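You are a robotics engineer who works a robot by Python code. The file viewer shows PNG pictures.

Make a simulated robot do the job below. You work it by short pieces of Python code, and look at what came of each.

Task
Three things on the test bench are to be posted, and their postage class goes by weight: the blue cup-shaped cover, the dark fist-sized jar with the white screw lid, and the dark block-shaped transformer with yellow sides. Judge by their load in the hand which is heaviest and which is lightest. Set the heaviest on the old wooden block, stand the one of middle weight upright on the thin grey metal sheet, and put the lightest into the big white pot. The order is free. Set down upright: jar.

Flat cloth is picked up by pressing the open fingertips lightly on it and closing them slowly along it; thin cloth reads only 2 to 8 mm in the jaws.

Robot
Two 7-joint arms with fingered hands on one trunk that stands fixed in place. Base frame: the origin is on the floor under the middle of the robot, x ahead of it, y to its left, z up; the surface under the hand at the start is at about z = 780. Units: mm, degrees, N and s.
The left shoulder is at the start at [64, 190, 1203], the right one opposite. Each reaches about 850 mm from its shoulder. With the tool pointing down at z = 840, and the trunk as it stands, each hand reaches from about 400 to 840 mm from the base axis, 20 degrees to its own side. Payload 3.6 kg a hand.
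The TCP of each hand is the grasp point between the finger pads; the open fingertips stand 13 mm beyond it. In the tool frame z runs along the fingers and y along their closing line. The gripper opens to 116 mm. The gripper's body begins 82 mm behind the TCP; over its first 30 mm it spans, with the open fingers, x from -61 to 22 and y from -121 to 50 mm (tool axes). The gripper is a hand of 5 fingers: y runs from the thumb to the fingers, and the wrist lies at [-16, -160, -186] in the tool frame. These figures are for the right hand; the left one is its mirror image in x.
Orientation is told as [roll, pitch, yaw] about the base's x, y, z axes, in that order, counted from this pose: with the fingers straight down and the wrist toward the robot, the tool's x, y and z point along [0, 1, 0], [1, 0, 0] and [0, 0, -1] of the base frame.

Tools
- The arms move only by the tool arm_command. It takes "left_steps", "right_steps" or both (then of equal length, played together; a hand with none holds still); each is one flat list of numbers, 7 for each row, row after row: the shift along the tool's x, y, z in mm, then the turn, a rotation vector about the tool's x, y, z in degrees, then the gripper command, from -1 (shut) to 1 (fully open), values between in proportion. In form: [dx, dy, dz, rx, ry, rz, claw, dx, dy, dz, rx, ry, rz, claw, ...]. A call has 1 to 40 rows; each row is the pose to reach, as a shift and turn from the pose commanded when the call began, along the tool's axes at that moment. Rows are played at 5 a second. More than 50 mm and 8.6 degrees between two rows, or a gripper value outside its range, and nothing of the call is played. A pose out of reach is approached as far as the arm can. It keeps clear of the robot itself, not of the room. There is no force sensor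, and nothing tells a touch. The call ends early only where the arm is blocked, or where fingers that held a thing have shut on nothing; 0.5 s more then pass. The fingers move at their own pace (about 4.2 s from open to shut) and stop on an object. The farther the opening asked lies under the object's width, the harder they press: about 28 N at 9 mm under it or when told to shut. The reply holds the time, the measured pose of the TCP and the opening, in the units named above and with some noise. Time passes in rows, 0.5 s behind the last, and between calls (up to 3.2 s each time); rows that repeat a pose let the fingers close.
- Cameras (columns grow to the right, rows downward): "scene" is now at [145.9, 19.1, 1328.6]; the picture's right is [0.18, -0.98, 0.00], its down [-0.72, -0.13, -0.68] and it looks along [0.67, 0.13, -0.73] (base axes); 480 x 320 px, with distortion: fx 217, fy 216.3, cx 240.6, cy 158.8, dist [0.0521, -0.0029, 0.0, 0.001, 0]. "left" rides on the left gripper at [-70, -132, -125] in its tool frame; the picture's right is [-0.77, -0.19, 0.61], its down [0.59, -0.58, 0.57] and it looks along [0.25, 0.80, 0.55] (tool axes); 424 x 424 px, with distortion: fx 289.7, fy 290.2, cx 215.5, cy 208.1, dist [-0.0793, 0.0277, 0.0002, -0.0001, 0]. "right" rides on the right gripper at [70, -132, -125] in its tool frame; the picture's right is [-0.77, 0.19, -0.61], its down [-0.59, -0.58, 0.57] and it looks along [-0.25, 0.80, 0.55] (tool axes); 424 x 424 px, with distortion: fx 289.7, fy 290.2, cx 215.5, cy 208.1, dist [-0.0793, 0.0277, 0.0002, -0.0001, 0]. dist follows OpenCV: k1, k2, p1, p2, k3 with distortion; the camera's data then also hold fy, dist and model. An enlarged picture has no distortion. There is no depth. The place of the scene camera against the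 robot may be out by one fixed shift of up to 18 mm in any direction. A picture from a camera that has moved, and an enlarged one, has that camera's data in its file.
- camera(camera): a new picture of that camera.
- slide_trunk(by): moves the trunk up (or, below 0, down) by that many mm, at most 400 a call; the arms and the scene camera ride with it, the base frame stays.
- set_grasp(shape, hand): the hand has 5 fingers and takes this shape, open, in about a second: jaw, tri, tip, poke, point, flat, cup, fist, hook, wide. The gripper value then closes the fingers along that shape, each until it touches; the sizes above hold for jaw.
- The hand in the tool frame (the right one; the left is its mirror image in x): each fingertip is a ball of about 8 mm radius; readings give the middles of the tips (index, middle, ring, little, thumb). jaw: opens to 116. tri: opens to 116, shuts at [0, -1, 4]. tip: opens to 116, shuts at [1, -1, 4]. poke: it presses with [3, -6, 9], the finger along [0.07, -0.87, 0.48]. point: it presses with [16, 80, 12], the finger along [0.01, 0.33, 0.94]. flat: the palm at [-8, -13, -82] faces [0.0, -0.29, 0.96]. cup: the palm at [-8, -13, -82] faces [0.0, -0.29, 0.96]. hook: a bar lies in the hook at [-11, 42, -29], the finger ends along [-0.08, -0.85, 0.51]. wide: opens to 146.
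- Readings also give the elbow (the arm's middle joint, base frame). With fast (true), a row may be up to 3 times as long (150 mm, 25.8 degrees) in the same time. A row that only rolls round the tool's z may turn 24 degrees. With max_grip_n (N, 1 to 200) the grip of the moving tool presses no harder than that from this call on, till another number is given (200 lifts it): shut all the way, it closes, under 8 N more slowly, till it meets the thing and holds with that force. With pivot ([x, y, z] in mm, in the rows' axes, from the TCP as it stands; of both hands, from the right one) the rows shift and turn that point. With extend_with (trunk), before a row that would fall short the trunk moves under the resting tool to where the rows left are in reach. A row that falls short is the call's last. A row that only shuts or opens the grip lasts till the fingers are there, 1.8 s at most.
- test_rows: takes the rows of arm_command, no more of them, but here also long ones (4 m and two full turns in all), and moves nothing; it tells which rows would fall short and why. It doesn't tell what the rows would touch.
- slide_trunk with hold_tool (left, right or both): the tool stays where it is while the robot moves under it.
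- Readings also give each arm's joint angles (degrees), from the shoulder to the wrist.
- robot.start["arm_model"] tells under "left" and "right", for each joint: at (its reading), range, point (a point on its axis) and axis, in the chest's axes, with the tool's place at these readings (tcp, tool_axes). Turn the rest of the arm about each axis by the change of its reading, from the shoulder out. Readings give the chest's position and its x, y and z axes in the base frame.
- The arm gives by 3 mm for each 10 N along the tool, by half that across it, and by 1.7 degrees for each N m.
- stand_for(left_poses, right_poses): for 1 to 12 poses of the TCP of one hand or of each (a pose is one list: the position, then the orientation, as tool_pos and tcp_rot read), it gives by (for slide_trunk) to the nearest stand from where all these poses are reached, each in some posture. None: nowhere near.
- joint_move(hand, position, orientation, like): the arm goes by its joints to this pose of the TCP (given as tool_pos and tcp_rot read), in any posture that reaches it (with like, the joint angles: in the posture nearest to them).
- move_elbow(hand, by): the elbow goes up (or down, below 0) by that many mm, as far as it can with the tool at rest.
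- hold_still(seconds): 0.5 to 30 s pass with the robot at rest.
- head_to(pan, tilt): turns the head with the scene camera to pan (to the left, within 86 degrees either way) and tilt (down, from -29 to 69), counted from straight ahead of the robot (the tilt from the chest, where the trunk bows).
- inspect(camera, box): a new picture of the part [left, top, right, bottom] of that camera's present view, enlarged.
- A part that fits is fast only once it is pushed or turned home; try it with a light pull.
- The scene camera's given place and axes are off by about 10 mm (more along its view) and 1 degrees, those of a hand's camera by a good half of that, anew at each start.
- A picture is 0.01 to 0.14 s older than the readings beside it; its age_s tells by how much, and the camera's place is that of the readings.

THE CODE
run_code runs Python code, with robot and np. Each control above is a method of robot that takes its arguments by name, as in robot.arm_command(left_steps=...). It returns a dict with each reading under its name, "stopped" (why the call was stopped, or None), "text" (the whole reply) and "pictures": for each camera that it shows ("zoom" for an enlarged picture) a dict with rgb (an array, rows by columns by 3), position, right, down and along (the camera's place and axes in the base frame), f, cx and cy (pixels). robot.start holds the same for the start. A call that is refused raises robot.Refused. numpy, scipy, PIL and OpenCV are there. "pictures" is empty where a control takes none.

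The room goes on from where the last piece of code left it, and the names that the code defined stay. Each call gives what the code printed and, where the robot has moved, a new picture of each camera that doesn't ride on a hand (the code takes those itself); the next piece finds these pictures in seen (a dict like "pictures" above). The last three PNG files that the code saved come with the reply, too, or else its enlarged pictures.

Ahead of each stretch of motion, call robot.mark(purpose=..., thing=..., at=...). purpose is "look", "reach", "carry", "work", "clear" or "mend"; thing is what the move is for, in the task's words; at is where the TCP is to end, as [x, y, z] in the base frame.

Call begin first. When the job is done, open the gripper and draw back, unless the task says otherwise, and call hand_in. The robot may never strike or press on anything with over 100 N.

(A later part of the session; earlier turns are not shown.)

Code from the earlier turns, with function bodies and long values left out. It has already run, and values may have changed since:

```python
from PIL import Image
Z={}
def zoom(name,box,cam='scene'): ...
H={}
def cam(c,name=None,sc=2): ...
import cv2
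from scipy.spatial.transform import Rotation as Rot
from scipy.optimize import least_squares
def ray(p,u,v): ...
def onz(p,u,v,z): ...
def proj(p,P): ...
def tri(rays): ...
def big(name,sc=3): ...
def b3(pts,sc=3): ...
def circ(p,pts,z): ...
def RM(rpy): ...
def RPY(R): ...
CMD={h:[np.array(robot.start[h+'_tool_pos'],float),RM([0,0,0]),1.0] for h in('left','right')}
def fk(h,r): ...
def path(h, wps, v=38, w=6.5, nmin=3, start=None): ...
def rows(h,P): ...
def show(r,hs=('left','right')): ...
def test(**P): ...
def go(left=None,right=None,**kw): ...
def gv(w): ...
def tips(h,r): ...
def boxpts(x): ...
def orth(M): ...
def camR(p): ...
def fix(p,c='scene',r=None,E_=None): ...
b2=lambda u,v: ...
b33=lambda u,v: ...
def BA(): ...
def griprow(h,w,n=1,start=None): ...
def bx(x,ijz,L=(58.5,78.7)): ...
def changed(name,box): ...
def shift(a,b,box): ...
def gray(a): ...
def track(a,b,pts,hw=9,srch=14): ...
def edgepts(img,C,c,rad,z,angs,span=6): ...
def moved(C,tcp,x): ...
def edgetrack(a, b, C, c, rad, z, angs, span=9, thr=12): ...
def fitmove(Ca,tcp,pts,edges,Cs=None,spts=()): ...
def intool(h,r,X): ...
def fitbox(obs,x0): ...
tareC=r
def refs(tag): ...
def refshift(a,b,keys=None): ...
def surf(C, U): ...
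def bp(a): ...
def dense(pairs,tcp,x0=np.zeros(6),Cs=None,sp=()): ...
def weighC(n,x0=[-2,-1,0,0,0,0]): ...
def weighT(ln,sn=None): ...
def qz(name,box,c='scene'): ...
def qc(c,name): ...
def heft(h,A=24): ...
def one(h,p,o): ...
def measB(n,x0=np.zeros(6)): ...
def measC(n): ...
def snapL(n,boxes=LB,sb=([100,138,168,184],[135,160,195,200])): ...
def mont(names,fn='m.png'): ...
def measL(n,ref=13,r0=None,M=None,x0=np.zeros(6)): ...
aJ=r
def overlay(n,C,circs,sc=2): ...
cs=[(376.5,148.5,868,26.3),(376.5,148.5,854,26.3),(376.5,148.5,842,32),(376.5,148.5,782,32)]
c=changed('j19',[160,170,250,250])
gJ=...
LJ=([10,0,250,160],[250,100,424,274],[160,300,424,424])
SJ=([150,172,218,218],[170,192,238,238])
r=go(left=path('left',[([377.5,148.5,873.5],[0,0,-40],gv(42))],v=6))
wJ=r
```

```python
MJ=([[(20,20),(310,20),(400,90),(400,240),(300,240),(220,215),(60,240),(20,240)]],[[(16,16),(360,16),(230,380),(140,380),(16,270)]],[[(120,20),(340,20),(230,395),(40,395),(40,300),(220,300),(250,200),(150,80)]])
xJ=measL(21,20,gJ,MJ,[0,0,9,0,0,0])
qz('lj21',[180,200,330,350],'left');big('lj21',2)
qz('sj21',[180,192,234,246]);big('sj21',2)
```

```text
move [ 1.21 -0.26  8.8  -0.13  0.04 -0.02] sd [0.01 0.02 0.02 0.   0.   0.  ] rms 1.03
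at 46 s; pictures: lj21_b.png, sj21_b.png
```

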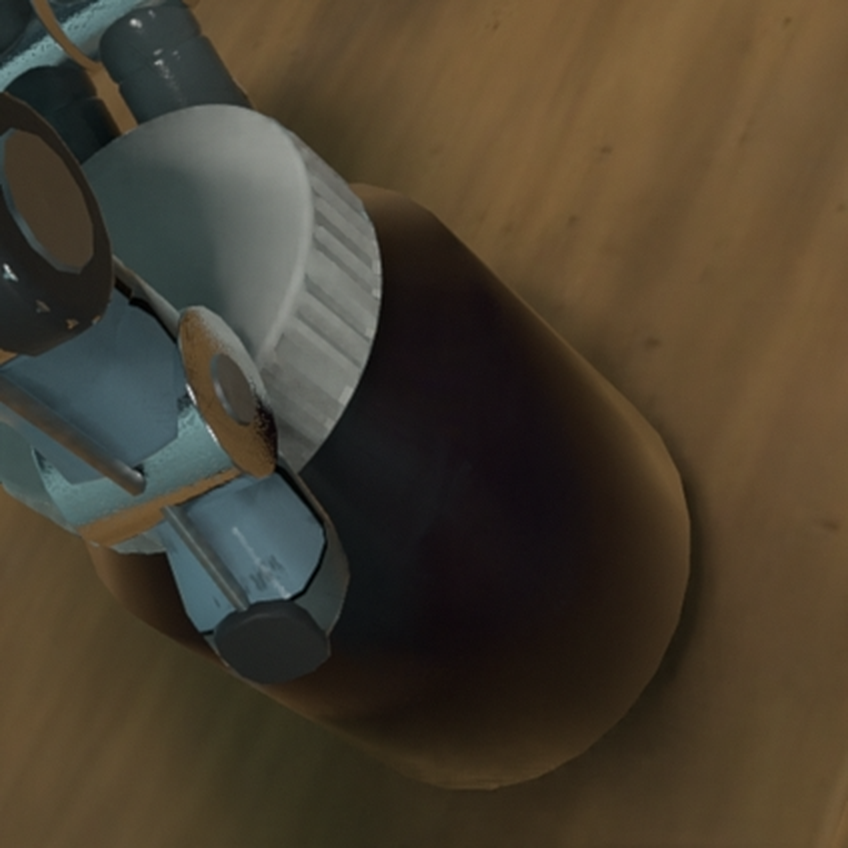

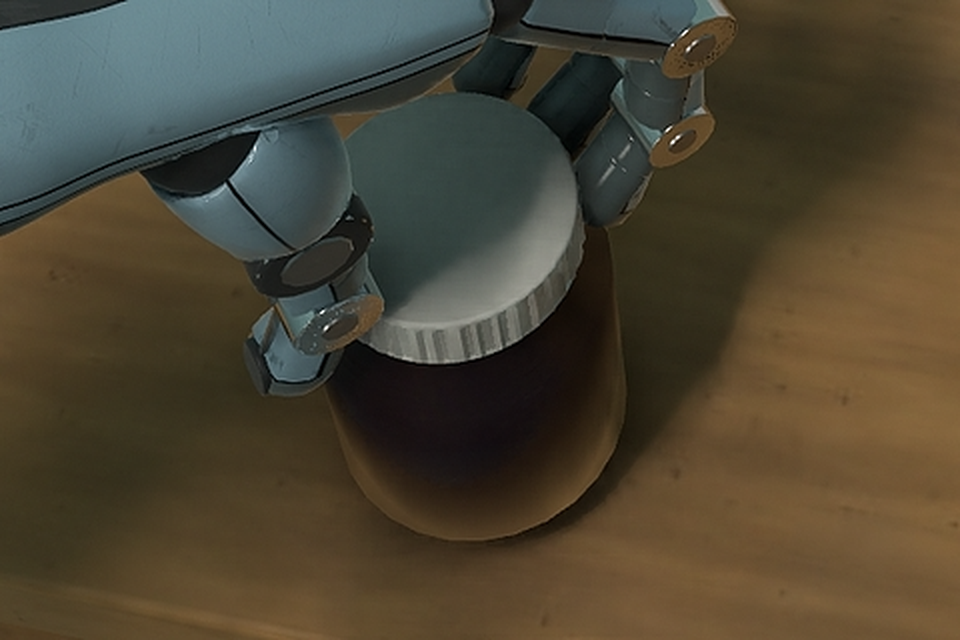

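```python
def fitcyl(obs,x0):
    def res(x):
        ax=Rot.from_euler('xy',x[3:5],degrees=True).apply([0,0,1]);o=[]
        for C,h,rad,pts in obs:
            c=x[:3]+ax*h
            for uv in pts:
                p,d=ray(C,*uv);X=p+d*((c-p)@ax)/(d@ax);o.append(np.linalg.norm(X-c)-rad)
        return np.array(o)
    f=least_squares(res,x0);print('cyl',f.x,np.abs(f.fun).max().round(2));return f.x
Cb=fix(Z['lj21'],'left',wJ);Cs=fix(Z['sj21'])
xj=fitcyl([(Cb,89,26.3,b3([(82,163),(130,129),(180,108),(220,103),(265,114),(300,160),(311,215),(300,280),(262,360)],2)),
 (Cb,74.5,26.6,b3([(365,212),(382,280),(373,350),(340,420),(303,468)],2)),
 (Cb,3.5,31.8,b3([(682,480),(690,555),(672,640),(625,717),(560,768),(495,789),(430,785)],2)),
 (Cs,89,26.3,b3([(350,136),(400,103),(457,92),(515,104),(560,140),(579,200),(563,260),(510,308),(440,328),(385,320)],2)),
 (Cs,3.5,31.8,b3([(355,482),(400,523),(470,541),(545,525),(600,478),(625,420)],2))],[376,150,786,0,0])
Rt=RM(wJ['left_tcp_rot']);axj=Rt.T@Rot.from_euler('xy',xj[3:5],degrees=True).apply([0,0,1]);pj=intool('left',wJ,xj[:3]);print(axj,pj)
def level(ax,yaw):
    f=least_squares(lambda a:(RM([a[0],a[1],yaw])@ax)[:2],[0,0]);return np.r_[f.x,yaw]
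oJ=level(axj,0);pJ=np.array([712,318,780.5])-RM(oJ)@pj;print(oJ,pJ)
print('slots',[onz(fix(Z['sheet']),*q,780)[:2] for q in[(150,136),(352,163),(330,211),(120,181)]])
P=path('left',[([420,153,897],[oJ[0]*.3,oJ[1]*.3,-35],gv(42)),([570,200,900],[oJ[0],oJ[1],-15],gv(42)),(pJ+[0,0,18],oJ,gv(42))],v=26)
test(left=P)
if np.abs(oJ[:2]).max()<9:
    robot.mark(purpose='carry',thing='the dark fist-sized jar with the white screw lid',at=[float(round(a)) for a in pJ])
    r=go(left=P);sJ=r
    print(track(H['l21']['rgb'],robot.camera(camera='left')['pictures']['left']['rgb'],[(240,240),(244,262)],10))
    qz('lj22',[180,200,330,350],'left');big('lj22',2);qz('sj22',[155,100,225,165]);big('sj22',2);cam('left','l22')
```

```text
cyl [379.   148.77 786.88   0.93   0.61] 1.81
[-0.    0.02 -1.  ] [ 0.88  1.88 84.32]
[-0.21 -1.06  0.  ] [708.56 317.43 864.77]
slots [array([698.71, 415.9 ]), array([699.77, 233.41]), array([641.55, 234.76]), array([641.03, 416.42])]
[17] every row is in reach
left fingertips at the last pose, as now bent (base frame): [[740.0, 310.0, 878.0], [742.0, 328.0, 878.0], [735.0, 345.0, 883.0], [738.0, 361.0, 900.0], [673.0, 318.0, 876.0]]
t 50.0 stopped None chest [25.4, 0.5, 1198.4] [0.9963, 0.0, -0.0856]
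left [707.4 317.6 880.3] [-0.2, -1.0, -0.4] w 51.3 | -cmd [-1.16  0.17 -2.47] [0.06 0.01 0.4 ] | -fk [ 1.74 -0.23 -1.34] [-0.01  0.07  0.1 ]
right [ 469.5 -187.6  946.2] [0.0, 0.0, 29.8] w 95.2 | -cmd [-0.5  0.4  0.2] [0.  0.  0.2] | -fk [ 1.65 -1.3   0.27] [ 0.02  0.01 -0.03]
[[240.   240.     0.24   7.84   0.83]
 [244.   262.    -0.51  -1.99   0.99]]
l22 {'position': array([ 572.3,  250.5, 1004.3]), 'right': array([-0.18, -0.77, -0.61]), 'down': array([-0.56,  0.59, -0.58]), 'along': array([ 0.81,  0.24, -0.54]), 'f': 289.7, 'cx': 215.5, 'cy': 208.1, 'fy': 290.2, 'dist': array([-0.08,  0.03,  0.  , -0.  ,  0.  ]), 'model': 'radial', 'age_s': 0.054}
at 50 s; pictures: scene, lj22_b.png, sj22_b.png, l22.png
```

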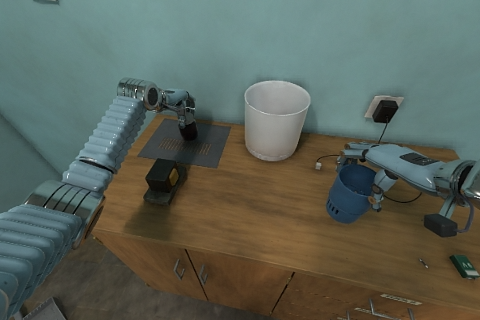

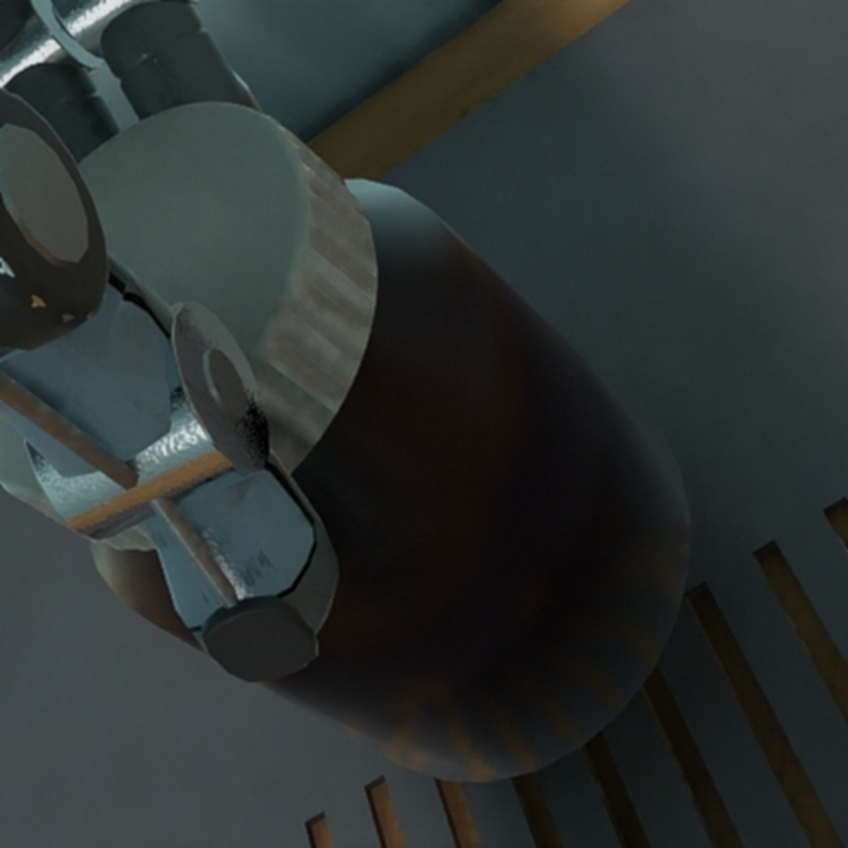

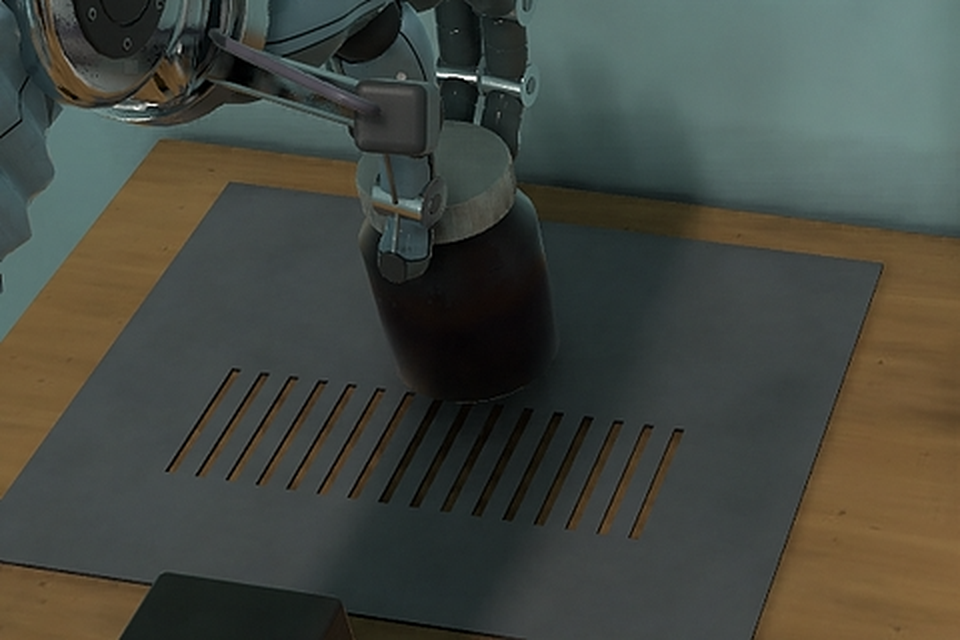

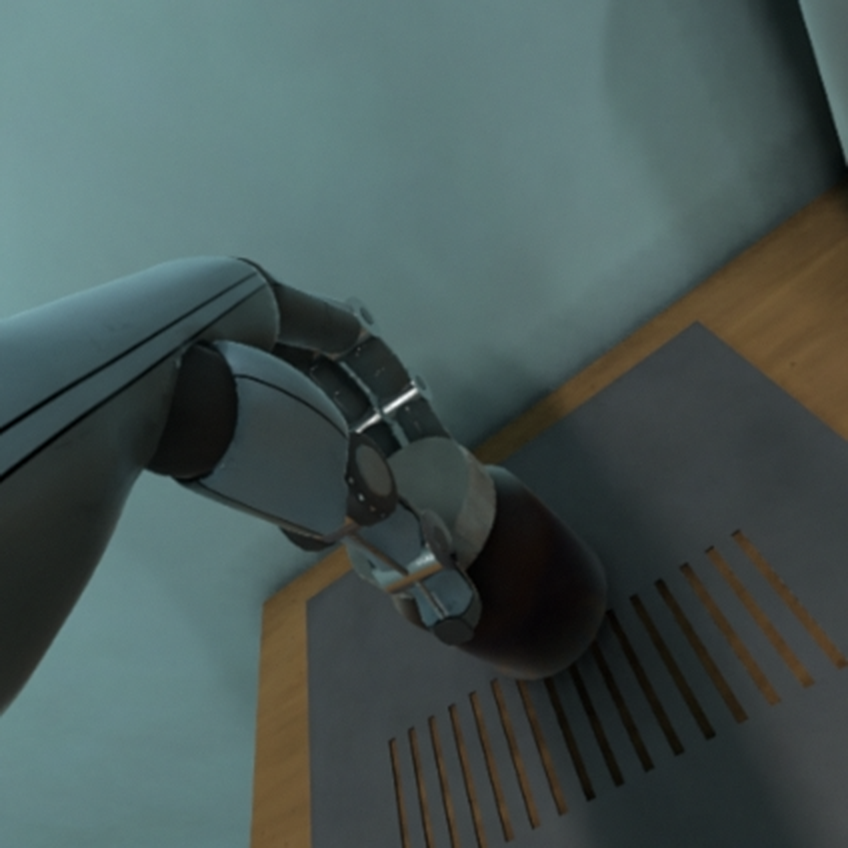

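```python
r=go(left=path('left',[(CMD['left'][0]+[0,0,-13],oJ,gv(42))],v=6));J0=r
LS=([284,60,424,200],[290,230,424,364],[110,290,300,424]);SS=([140,82,208,128],[160,108,228,154])
snapL(23,LS,SS)
mont(['lz23a','lz23b','lz23c']);mont(['l23','hz23','oz23'],'m2.png')
```

```text
t 51.4 stopped None chest [25.3, 0.4, 1198.4] [0.9963, 0.0, -0.0855]
left [707.  317.5 868.5] [-0.1, -1.0, 0.0] w 51.3 | -cmd [-1.56  0.07 -1.27] [ 0.06  0.11 -0.  ] | -fk [ 0.8  -1.42 -0.51] [-0.   -0.02  0.01]
right [ 469.5 -187.6  946.2] [0.0, -0.1, 29.7] w 95.2 | -cmd [-0.5  0.4  0.2] [-0.1 -0.   0.3] | -fk [ 1.73 -1.2   0.22] [-0.07  0.01  0.07]
at 51 s; pictures: scene, m.png, m2.png
```

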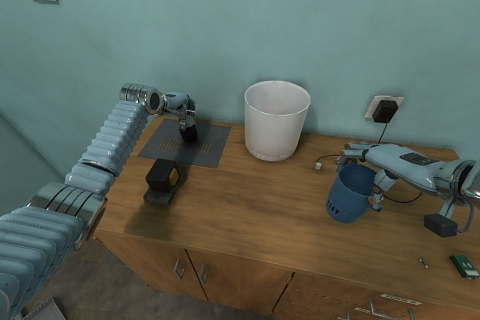

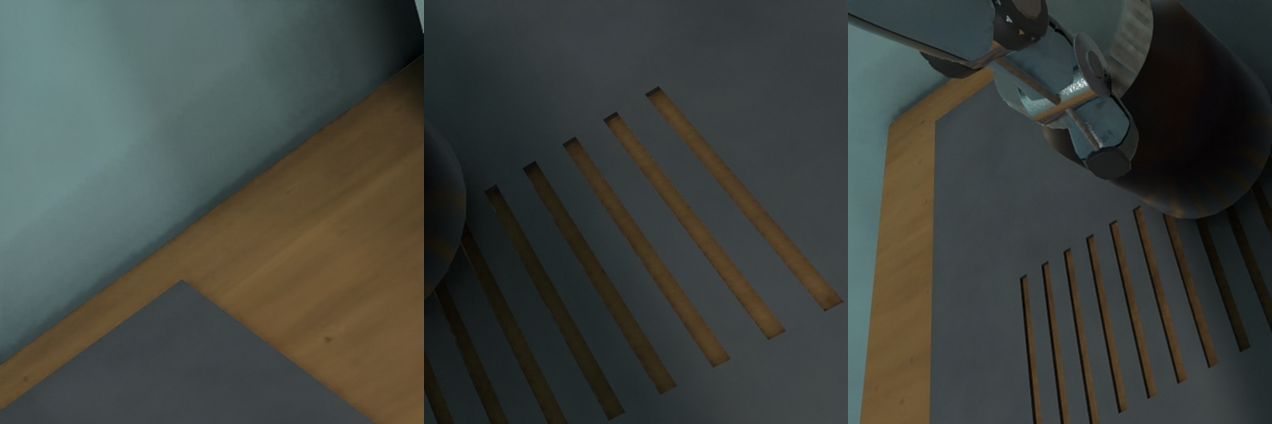

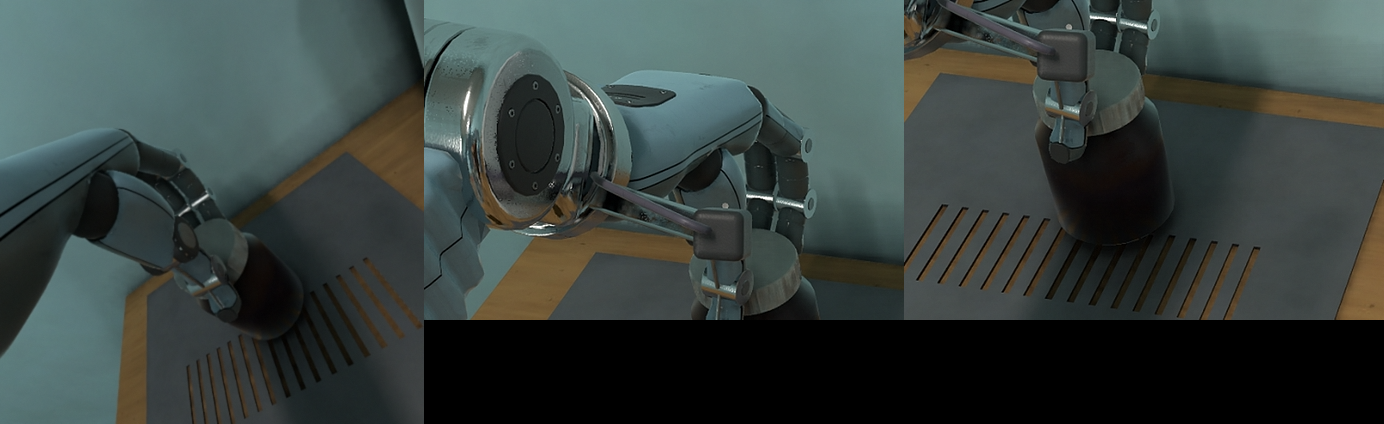

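```python
MS=([[(16,300),(380,30),(408,30),(408,408),(16,408)]],[[(70,16),(408,16),(408,408),(16,408),(16,320),(70,240)]],[[(16,110),(120,110),(230,205),(400,250),(408,408),(16,408)]])
r=go(left=griprow('left',42),max_grip_n=6);snapL(24,LS,SS);measL(24,23,J0,MS)
print(track(Z['oz23']['rgb'],Z['oz24']['rgb'],[(228,110),(250,115),(335,262)],12,20))
robot.mark(purpose='clear',thing='the dark fist-sized jar with the white screw lid',at=[707,318,869])
r=go(left=griprow('left',84));snapL(25,LS,SS);measL(25,23,J0,MS,[0,0,.8,0,0,0])
print(track(Z['oz23']['rgb'],Z['oz25']['rgb'],[(228,110),(250,115),(335,262)],12,20))
print(track(Z['hz23']['rgb'],Z['hz25']['rgb'],[(220,95),(300,232),(180,255)],14))
mont(['l25','oz24','oz25'],'m2.png')
```

```text
t 52.0 stopped None chest [25.3, 0.4, 1198.4] [0.9963, 0.0, -0.0856]
left [707.  317.6 868.6] [-0.1, -1.1, 0.0] w 51.7 | -cmd [-1.56  0.17 -1.17] [-0.04  0.11  0.  ] | -fk [ 0.82 -1.32 -0.34] [-0.11 -0.02  0.01]
right [ 469.5 -187.5  946.2] [0.0, -0.1, 29.7] w 95.2 | -cmd [-0.5  0.5  0.2] [-0.1 -0.   0.3] | -fk [ 1.75 -1.1   0.27] [-0.08  0.01  0.07]
move [-0.05  0.07  0.14  0.02 -0.02  0.  ] sd [0. 0. 0. 0. 0. 0.] rms 0.86
[[228.   110.     0.55  -0.18   0.98]
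 [250.   115.     0.47   0.29   1.  ]
 [335.   262.    -0.1    0.33   0.98]]
t 53.4 stopped None chest [25.2, 0.3, 1198.4] [0.9963, 0.0, -0.0854]
left [706.9 317.4 868.6] [-0.1, -1.1, 0.0] w 85.4 | -cmd [-1.66 -0.03 -1.17] [-0.04  0.11  0.  ] | -fk [ 0.42 -0.72 -0.39] [-0.01 -0.04 -0.02]
right [ 469.4 -187.6  946.3] [0.0, -0.1, 29.7] w 95.2 | -cmd [-0.6  0.4  0.3] [-0.1 -0.   0.3] | -fk [ 1.71 -1.12  0.29] [-0.06  0.01  0.07]
move [-0.07 -0.19  0.15  0.04 -0.05  0.  ] sd [0. 0. 0. 0. 0. 0.] rms 1.34
[[228.   110.     6.02   3.54   0.97]
 [250.   115.     4.61   5.3    0.99]
 [335.   262.    -0.09   0.24   0.98]]
[[220.    95.     0.68   0.18   1.  ]
 [300.   232.     0.71   0.71   0.99]
 [180.   255.     0.25   0.07   1.  ]]
at 53 s; pictures: scene, m2.png
```

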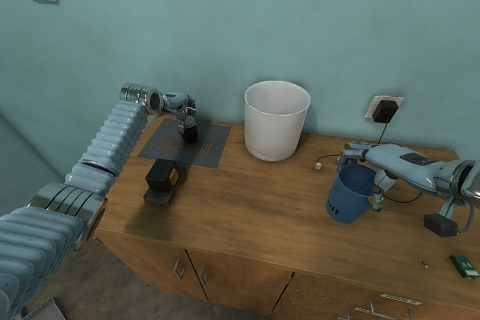

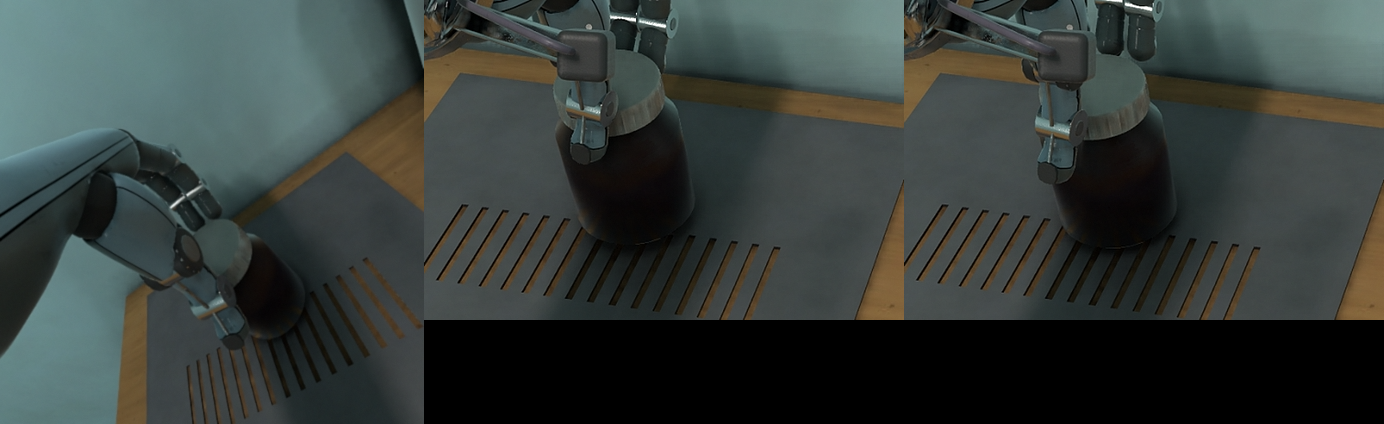

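```python
def enh(a,sc=2): return cv2.resize(np.clip((a/255.)**.55*290,0,255).astype(np.uint8),None,fx=sc,fy=sc,interpolation=cv2.INTER_CUBIC)
Image.fromarray(np.hstack([enh(Z[n]['rgb'][40:270,110:300],4) for n in('oz24','oz25')])).save('a.png')
Image.fromarray(np.hstack([enh(Z[n]['rgb'][0:250,180:424],3) for n in('lz24c','lz25c')])).save('b.png')
Image.fromarray(np.hstack([enh(H[n]['rgb'][205:350,190:320],4) for n in('l22','l24','l25')])).save('c.png')
for a,b in(('oz24','oz25'),):print(shift(Z[a]['rgb'],Z[b]['rgb'],(280,220,470,310)),shift(Z[a]['rgb'],Z[b]['rgb'],(8,190,130,310)))
```

```text
[-0.02  0.05  1.  ] [0.04 0.07 1.  ]
at 53 s; pictures: a.png, b.png, c.png
```

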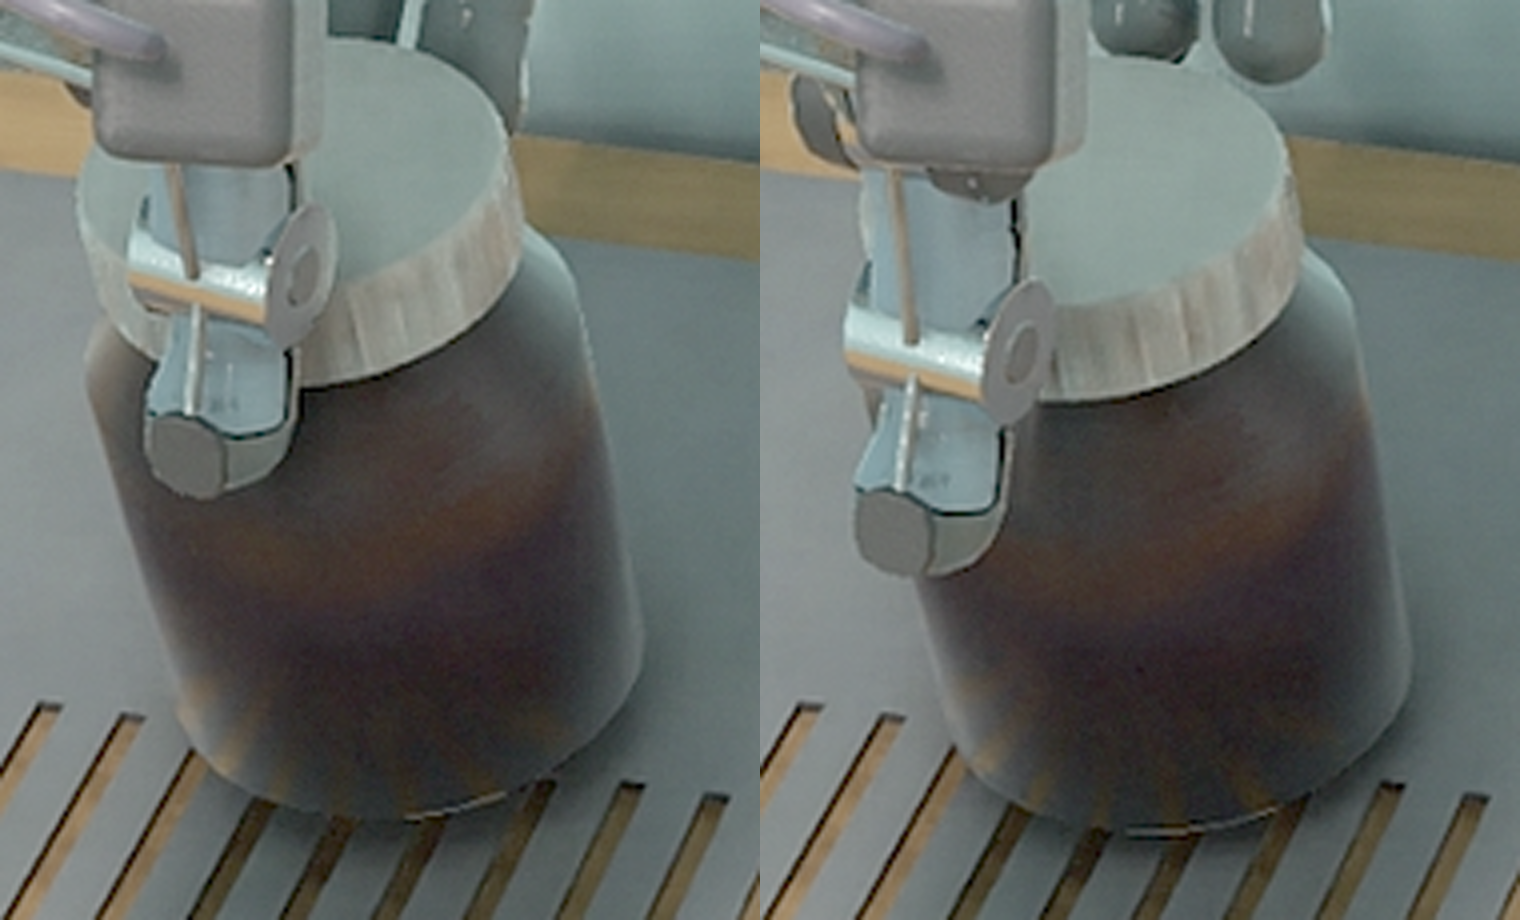

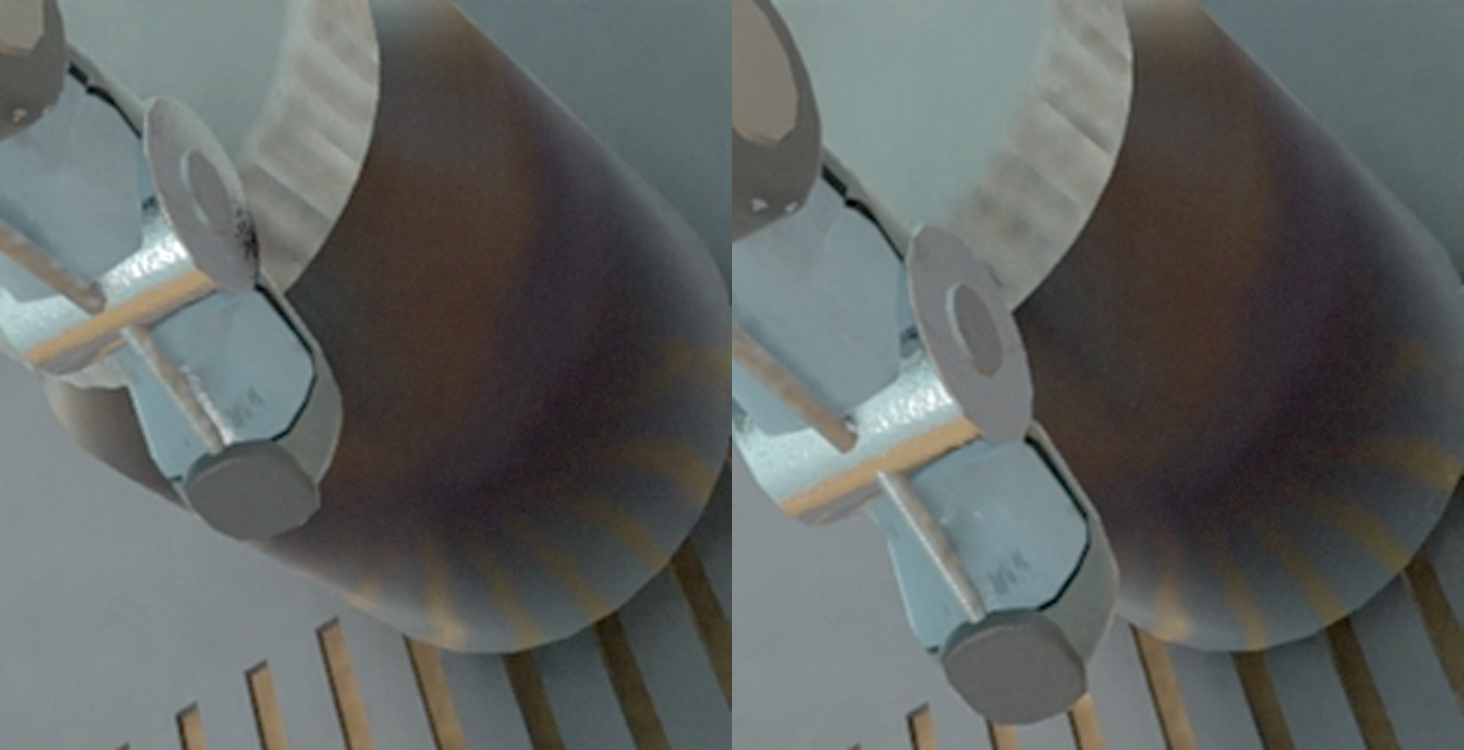

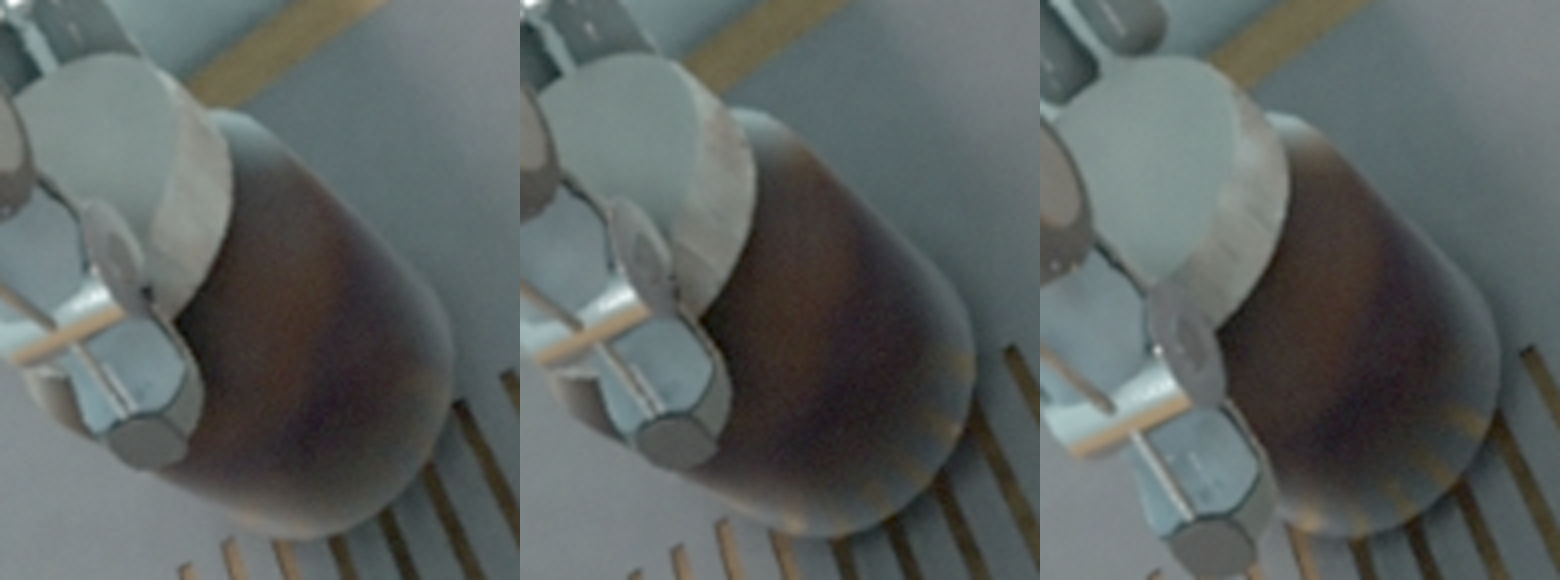

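```python
print('pot moved?',shift(Z['pot']['rgb'],robot.inspect(camera='scene',box=[225,72,330,168])['pictures']['zoom']['rgb'],(120,20,360,300)))
P=path('right',[([500,-168,1060],[0,0,28],gv(76)),([610,-80,1132],[0,0,24],gv(76)),([745,22,1128],[0,0,20],gv(76))],v=34)
test(right=P)
robot.mark(purpose='carry',thing='the blue cup-shaped cover',at=[745,22,908])
r=go(right=P);aP=r
cam('right','r26');zoom('p26',[215,10,365,170]);big('p26',2)
```

```text
pot moved? [0.2  0.73 0.99]
[16] every row is in reach
right fingertips at the last pose, as now bent (base frame): [[793.0, 50.0, 1123.0], [801.0, 33.0, 1124.0], [803.0, 16.0, 1129.0], [808.0, -1.0, 1145.0], [695.0, 5.0, 1123.0]]
t 57.2 stopped None chest [25.3, 0.6, 1198.4] [0.9963, -0.0001, -0.0855]
left [707.1 317.3 868.4] [-0.1, -1.1, 0.0] w 85.4 | -cmd [-1.46 -0.13 -1.37] [-0.04  0.11  0.  ] | -fk [ 0.55 -0.99 -0.45] [-0.02 -0.03 -0.02]
right [ 745.3   23.6 1127.6] [0.1, -0.1, 20.0] w 95.2 | -cmd [ 0.3  1.6 -0.4] [-0.1  0.1 -0. ] | -fk [ 1.12  0.21 -0.  ] [0.04 0.02 0.03]
r26 {'position': array([ 597. ,   44.8, 1251.8]), 'right': array([ 0.44, -0.66,  0.61]), 'down': array([-0.34, -0.75, -0.57]), 'along': array([ 0.83,  0.04, -0.55]), 'f': 289.7, 'cx': 215.5, 'cy': 208.1, 'fy': 290.2, 'dist': array([-0.08,  0.03,  0.  , -0.  ,  0.  ]), 'model': 'radial', 'age_s': 0.032}
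p26 (320, 480, 3) {'position': array([ 145.9,   19.2, 1329.5]), 'right': array([ 0.19, -0.98,  0.  ]), 'down': array([-0.72, -0.14, -0.68]), 'along': array([ 0.67,  0.13, -0.73]), 'f': 442.0, 'cx': 141.5, 'cy': 296.9, 'age_s': 0.043}
at 57 s; pictures: scene, r26.png, p26.png, p26_b.png
```

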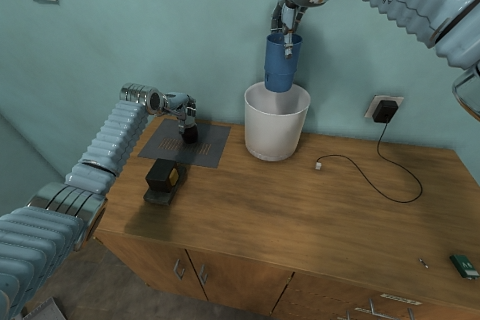

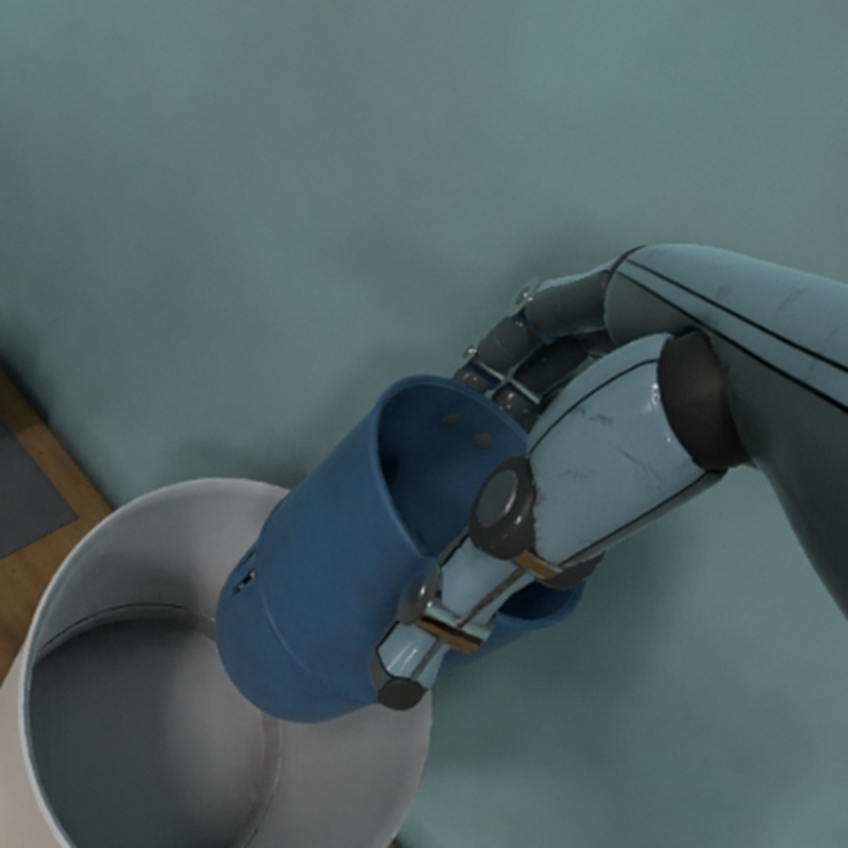

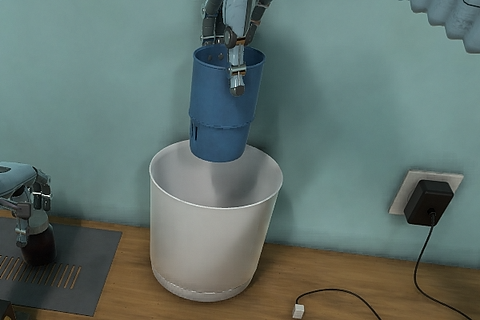

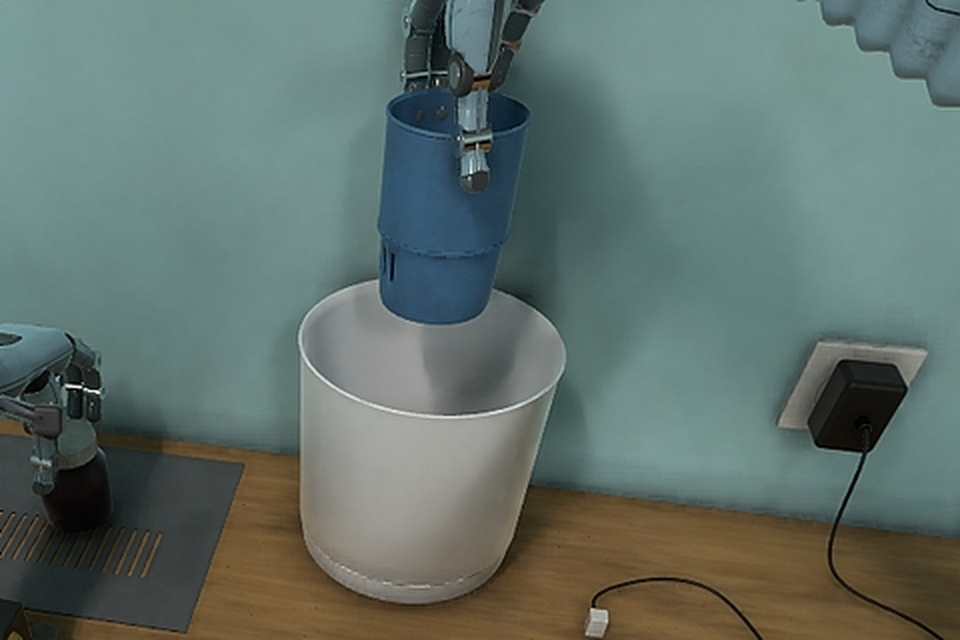

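```python
Cr=fix(H['r26'],'right',aP)
rim26=b3([(288,489),(220,477),(160,488),(100,523),(55,575),(26,640),(18,710),(28,780),(55,835),(431,725),(424,770),(400,828)],2)
print([(z,circ(Cr,rim26,z)) for z in(975,980,985)])
qz('rp26',[5,285,155,424],'right');Image.fromarray(enh(Z['rp26']['rgb'])).save('a.png')
print(circ(fix(H['r6'],'right',tareC),b3([(412,41),(608,232),(500,168),(520,115)],2),980))
```

```text
[(975, (array([750.62,  17.83, 102.54]), np.float64(0.46))), (980, (array([747.81,  18.3 , 100.65]), np.float64(0.46))), (985, (array([745.01,  18.77,  98.76]), np.float64(0.45)))]
(array([738.48,  14.21,  97.69]), np.float64(1.32))
at 57 s; pictures: a.png
```

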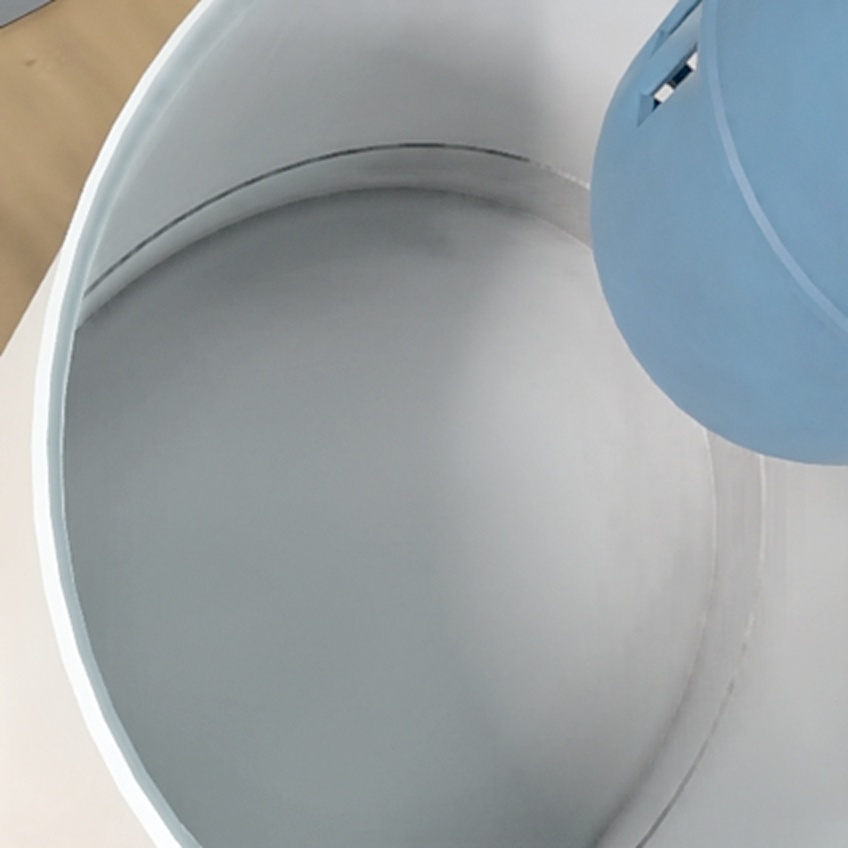

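```python
Cr=fix(Z['rp26'],'right',aP)
fl=b3([(80,327),(150,266),(250,212),(320,192),(400,186),(500,203),(588,245),(706,432),(717,530),(700,650),(655,765),(600,840)],2)
ring=b3([(85,295),(180,219),(300,162),(420,143),(520,158),(588,187),(762,460),(760,590),(715,730),(640,845)],2)
print([(z,circ(Cr,fl,z)) for z in(778,784,790,796)]);print([(z,circ(Cr,ring,z)) for z in(800,806,812)])
r=go(right=path('right',[([745,23,945],[0,0,20],gv(76))],v=26));bP=r
cam('right','r27');zoom('p27',[225,50,345,165]);big('p27',2)
```

```text
[(778, (array([748.53,  17.29,  92.13]), np.float64(0.78))), (784, (array([746.61,  17.63,  90.95]), np.float64(0.77))), (790, (array([744.69,  17.97,  89.77]), np.float64(0.76))), (796, (array([742.77,  18.3 ,  88.59]), np.float64(0.75)))]
[(800, (array([749.99,  17.14,  95.01]), np.float64(0.57))), (806, (array([747.96,  17.49,  93.73]), np.float64(0.56))), (812, (array([745.92,  17.85,  92.45]), np.float64(0.55)))]
t 59.6 stopped None chest [25.4, 0.6, 1198.4] [0.9963, 0.0, -0.0856]
left [707.1 317.5 868.5] [-0.1, -1.1, 0.0] w 85.4 | -cmd [-1.46  0.07 -1.27] [-0.04  0.11  0.  ] | -fk [ 0.47 -0.86 -0.28] [-0.02 -0.03 -0.02]
right [744.9  22.6 945.4] [0.3, 0.2, 20.2] w 95.1 | -cmd [-0.1 -0.4  0.4] [ 0.2  0.3 -0.2] | -fk [-0.17 -1.09 -0.43] [ 0.05  0.22 -0.02]
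r27 {'position': array([ 599.5,   42.5, 1069.5]), 'right': array([ 0.44, -0.66,  0.61]), 'down': array([-0.34, -0.75, -0.57]), 'along': array([ 0.83,  0.04, -0.56]), 'f': 289.7, 'cx': 215.5, 'cy': 208.1, 'fy': 290.2, 'dist': array([-0.08,  0.03,  0.  , -0.  ,  0.  ]), 'model': 'radial', 'age_s': 0.028}
p27 (320, 480, 3) {'position': array([ 145.9,   19.2, 1329.5]), 'right': array([ 0.19, -0.98,  0.  ]), 'down': array([-0.72, -0.14, -0.68]), 'along': array([ 0.67,  0.13, -0.73]), 'f': 609.3, 'cx': 117.2, 'cy': 302.5, 'age_s': 0.04}
at 60 s; pictures: scene, r27.png, p27.png, p27_b.png
```

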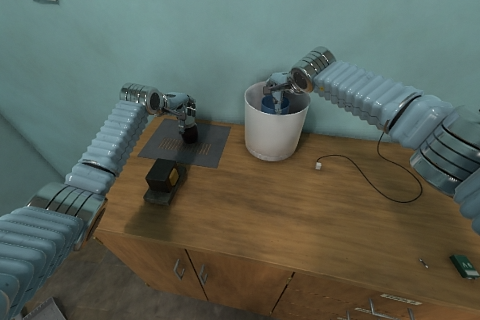

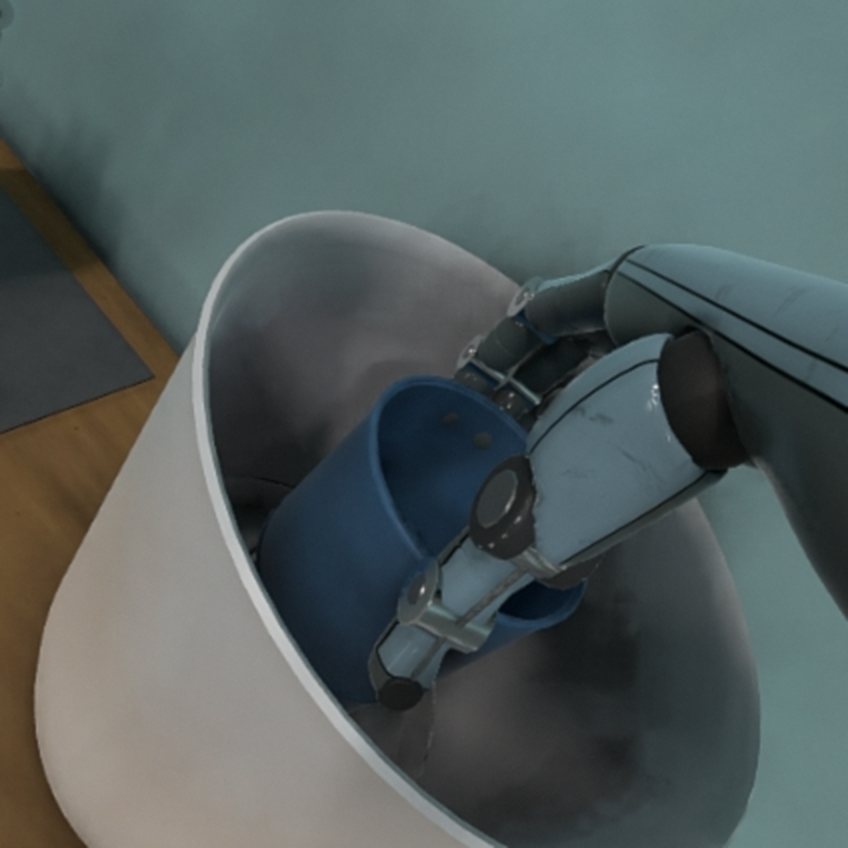

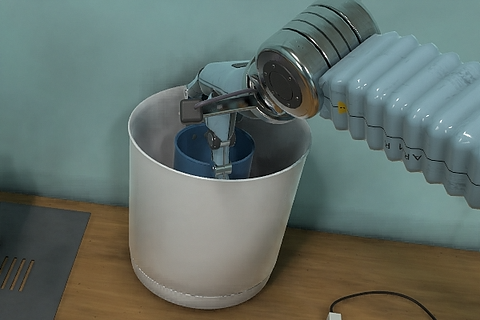

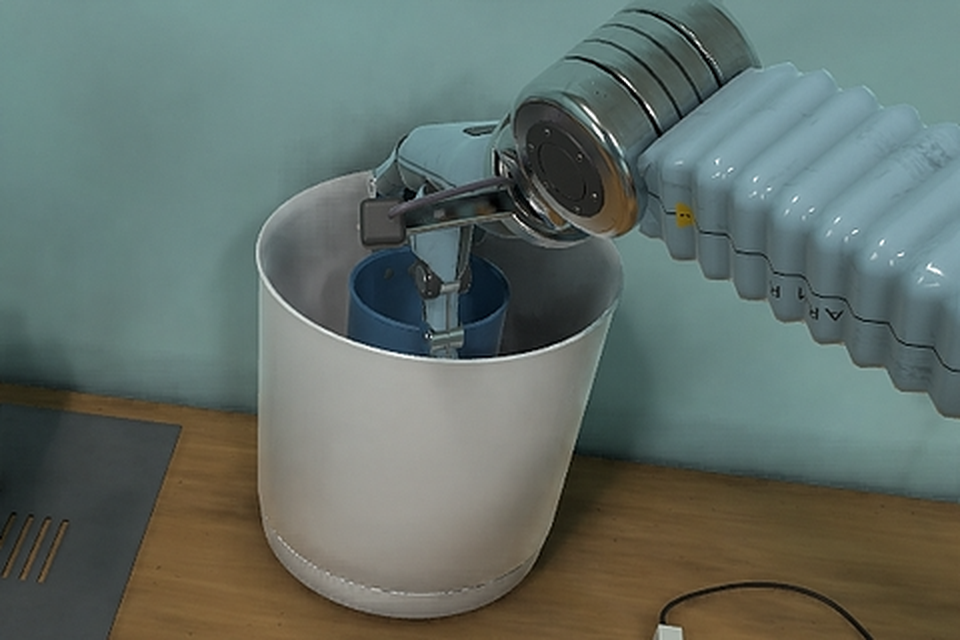

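```python
r=go(right=path('right',[([745,23,907.5],[0,0,20],gv(76))],v=12));C0=r
RB=([0,10,180,190],[0,200,200,424],[170,170,300,300])
def snapR(n):
    for k,b in zip('abc',RB):qz(f'rz{n}{k}',b,'right')
    qz(f'pz{n}',[246,74,314,120]);qc('right',f'r{n}')
snapR(28);mont(['rz28a','rz28b','rz28c']);mont(['r28','pz28'],'m2.png')
print(track(H['r27']['rgb'],H['r28']['rgb'],[(200,195),(190,215),(232,214)],10))
```

```text
t 61.2 stopped None chest [25.3, 0.7, 1198.4] [0.9963, 0.0, -0.0855]
left [707.1 317.6 868.4] [-0.1, -1.1, 0.0] w 85.4 | -cmd [-1.46  0.17 -1.37] [-0.04  0.11  0.  ] | -fk [ 0.55 -0.84 -0.42] [-0.02 -0.02 -0.02]
right [743.3  25.4 906.2] [0.1, 0.3, 20.0] w 95.1 | -cmd [-1.7  2.4 -1.3] [0.3 0.1 0. ] | -fk [ 0.61  0.38 -1.23] [ 0.15 -0.04  0.12]
[[200.   195.     3.53  -1.43   0.96]
 [190.   215.     3.93 -15.37   0.75]
 [232.   214.     0.3    0.6    0.93]]
at 61 s; pictures: scene, m.png, m2.png
```

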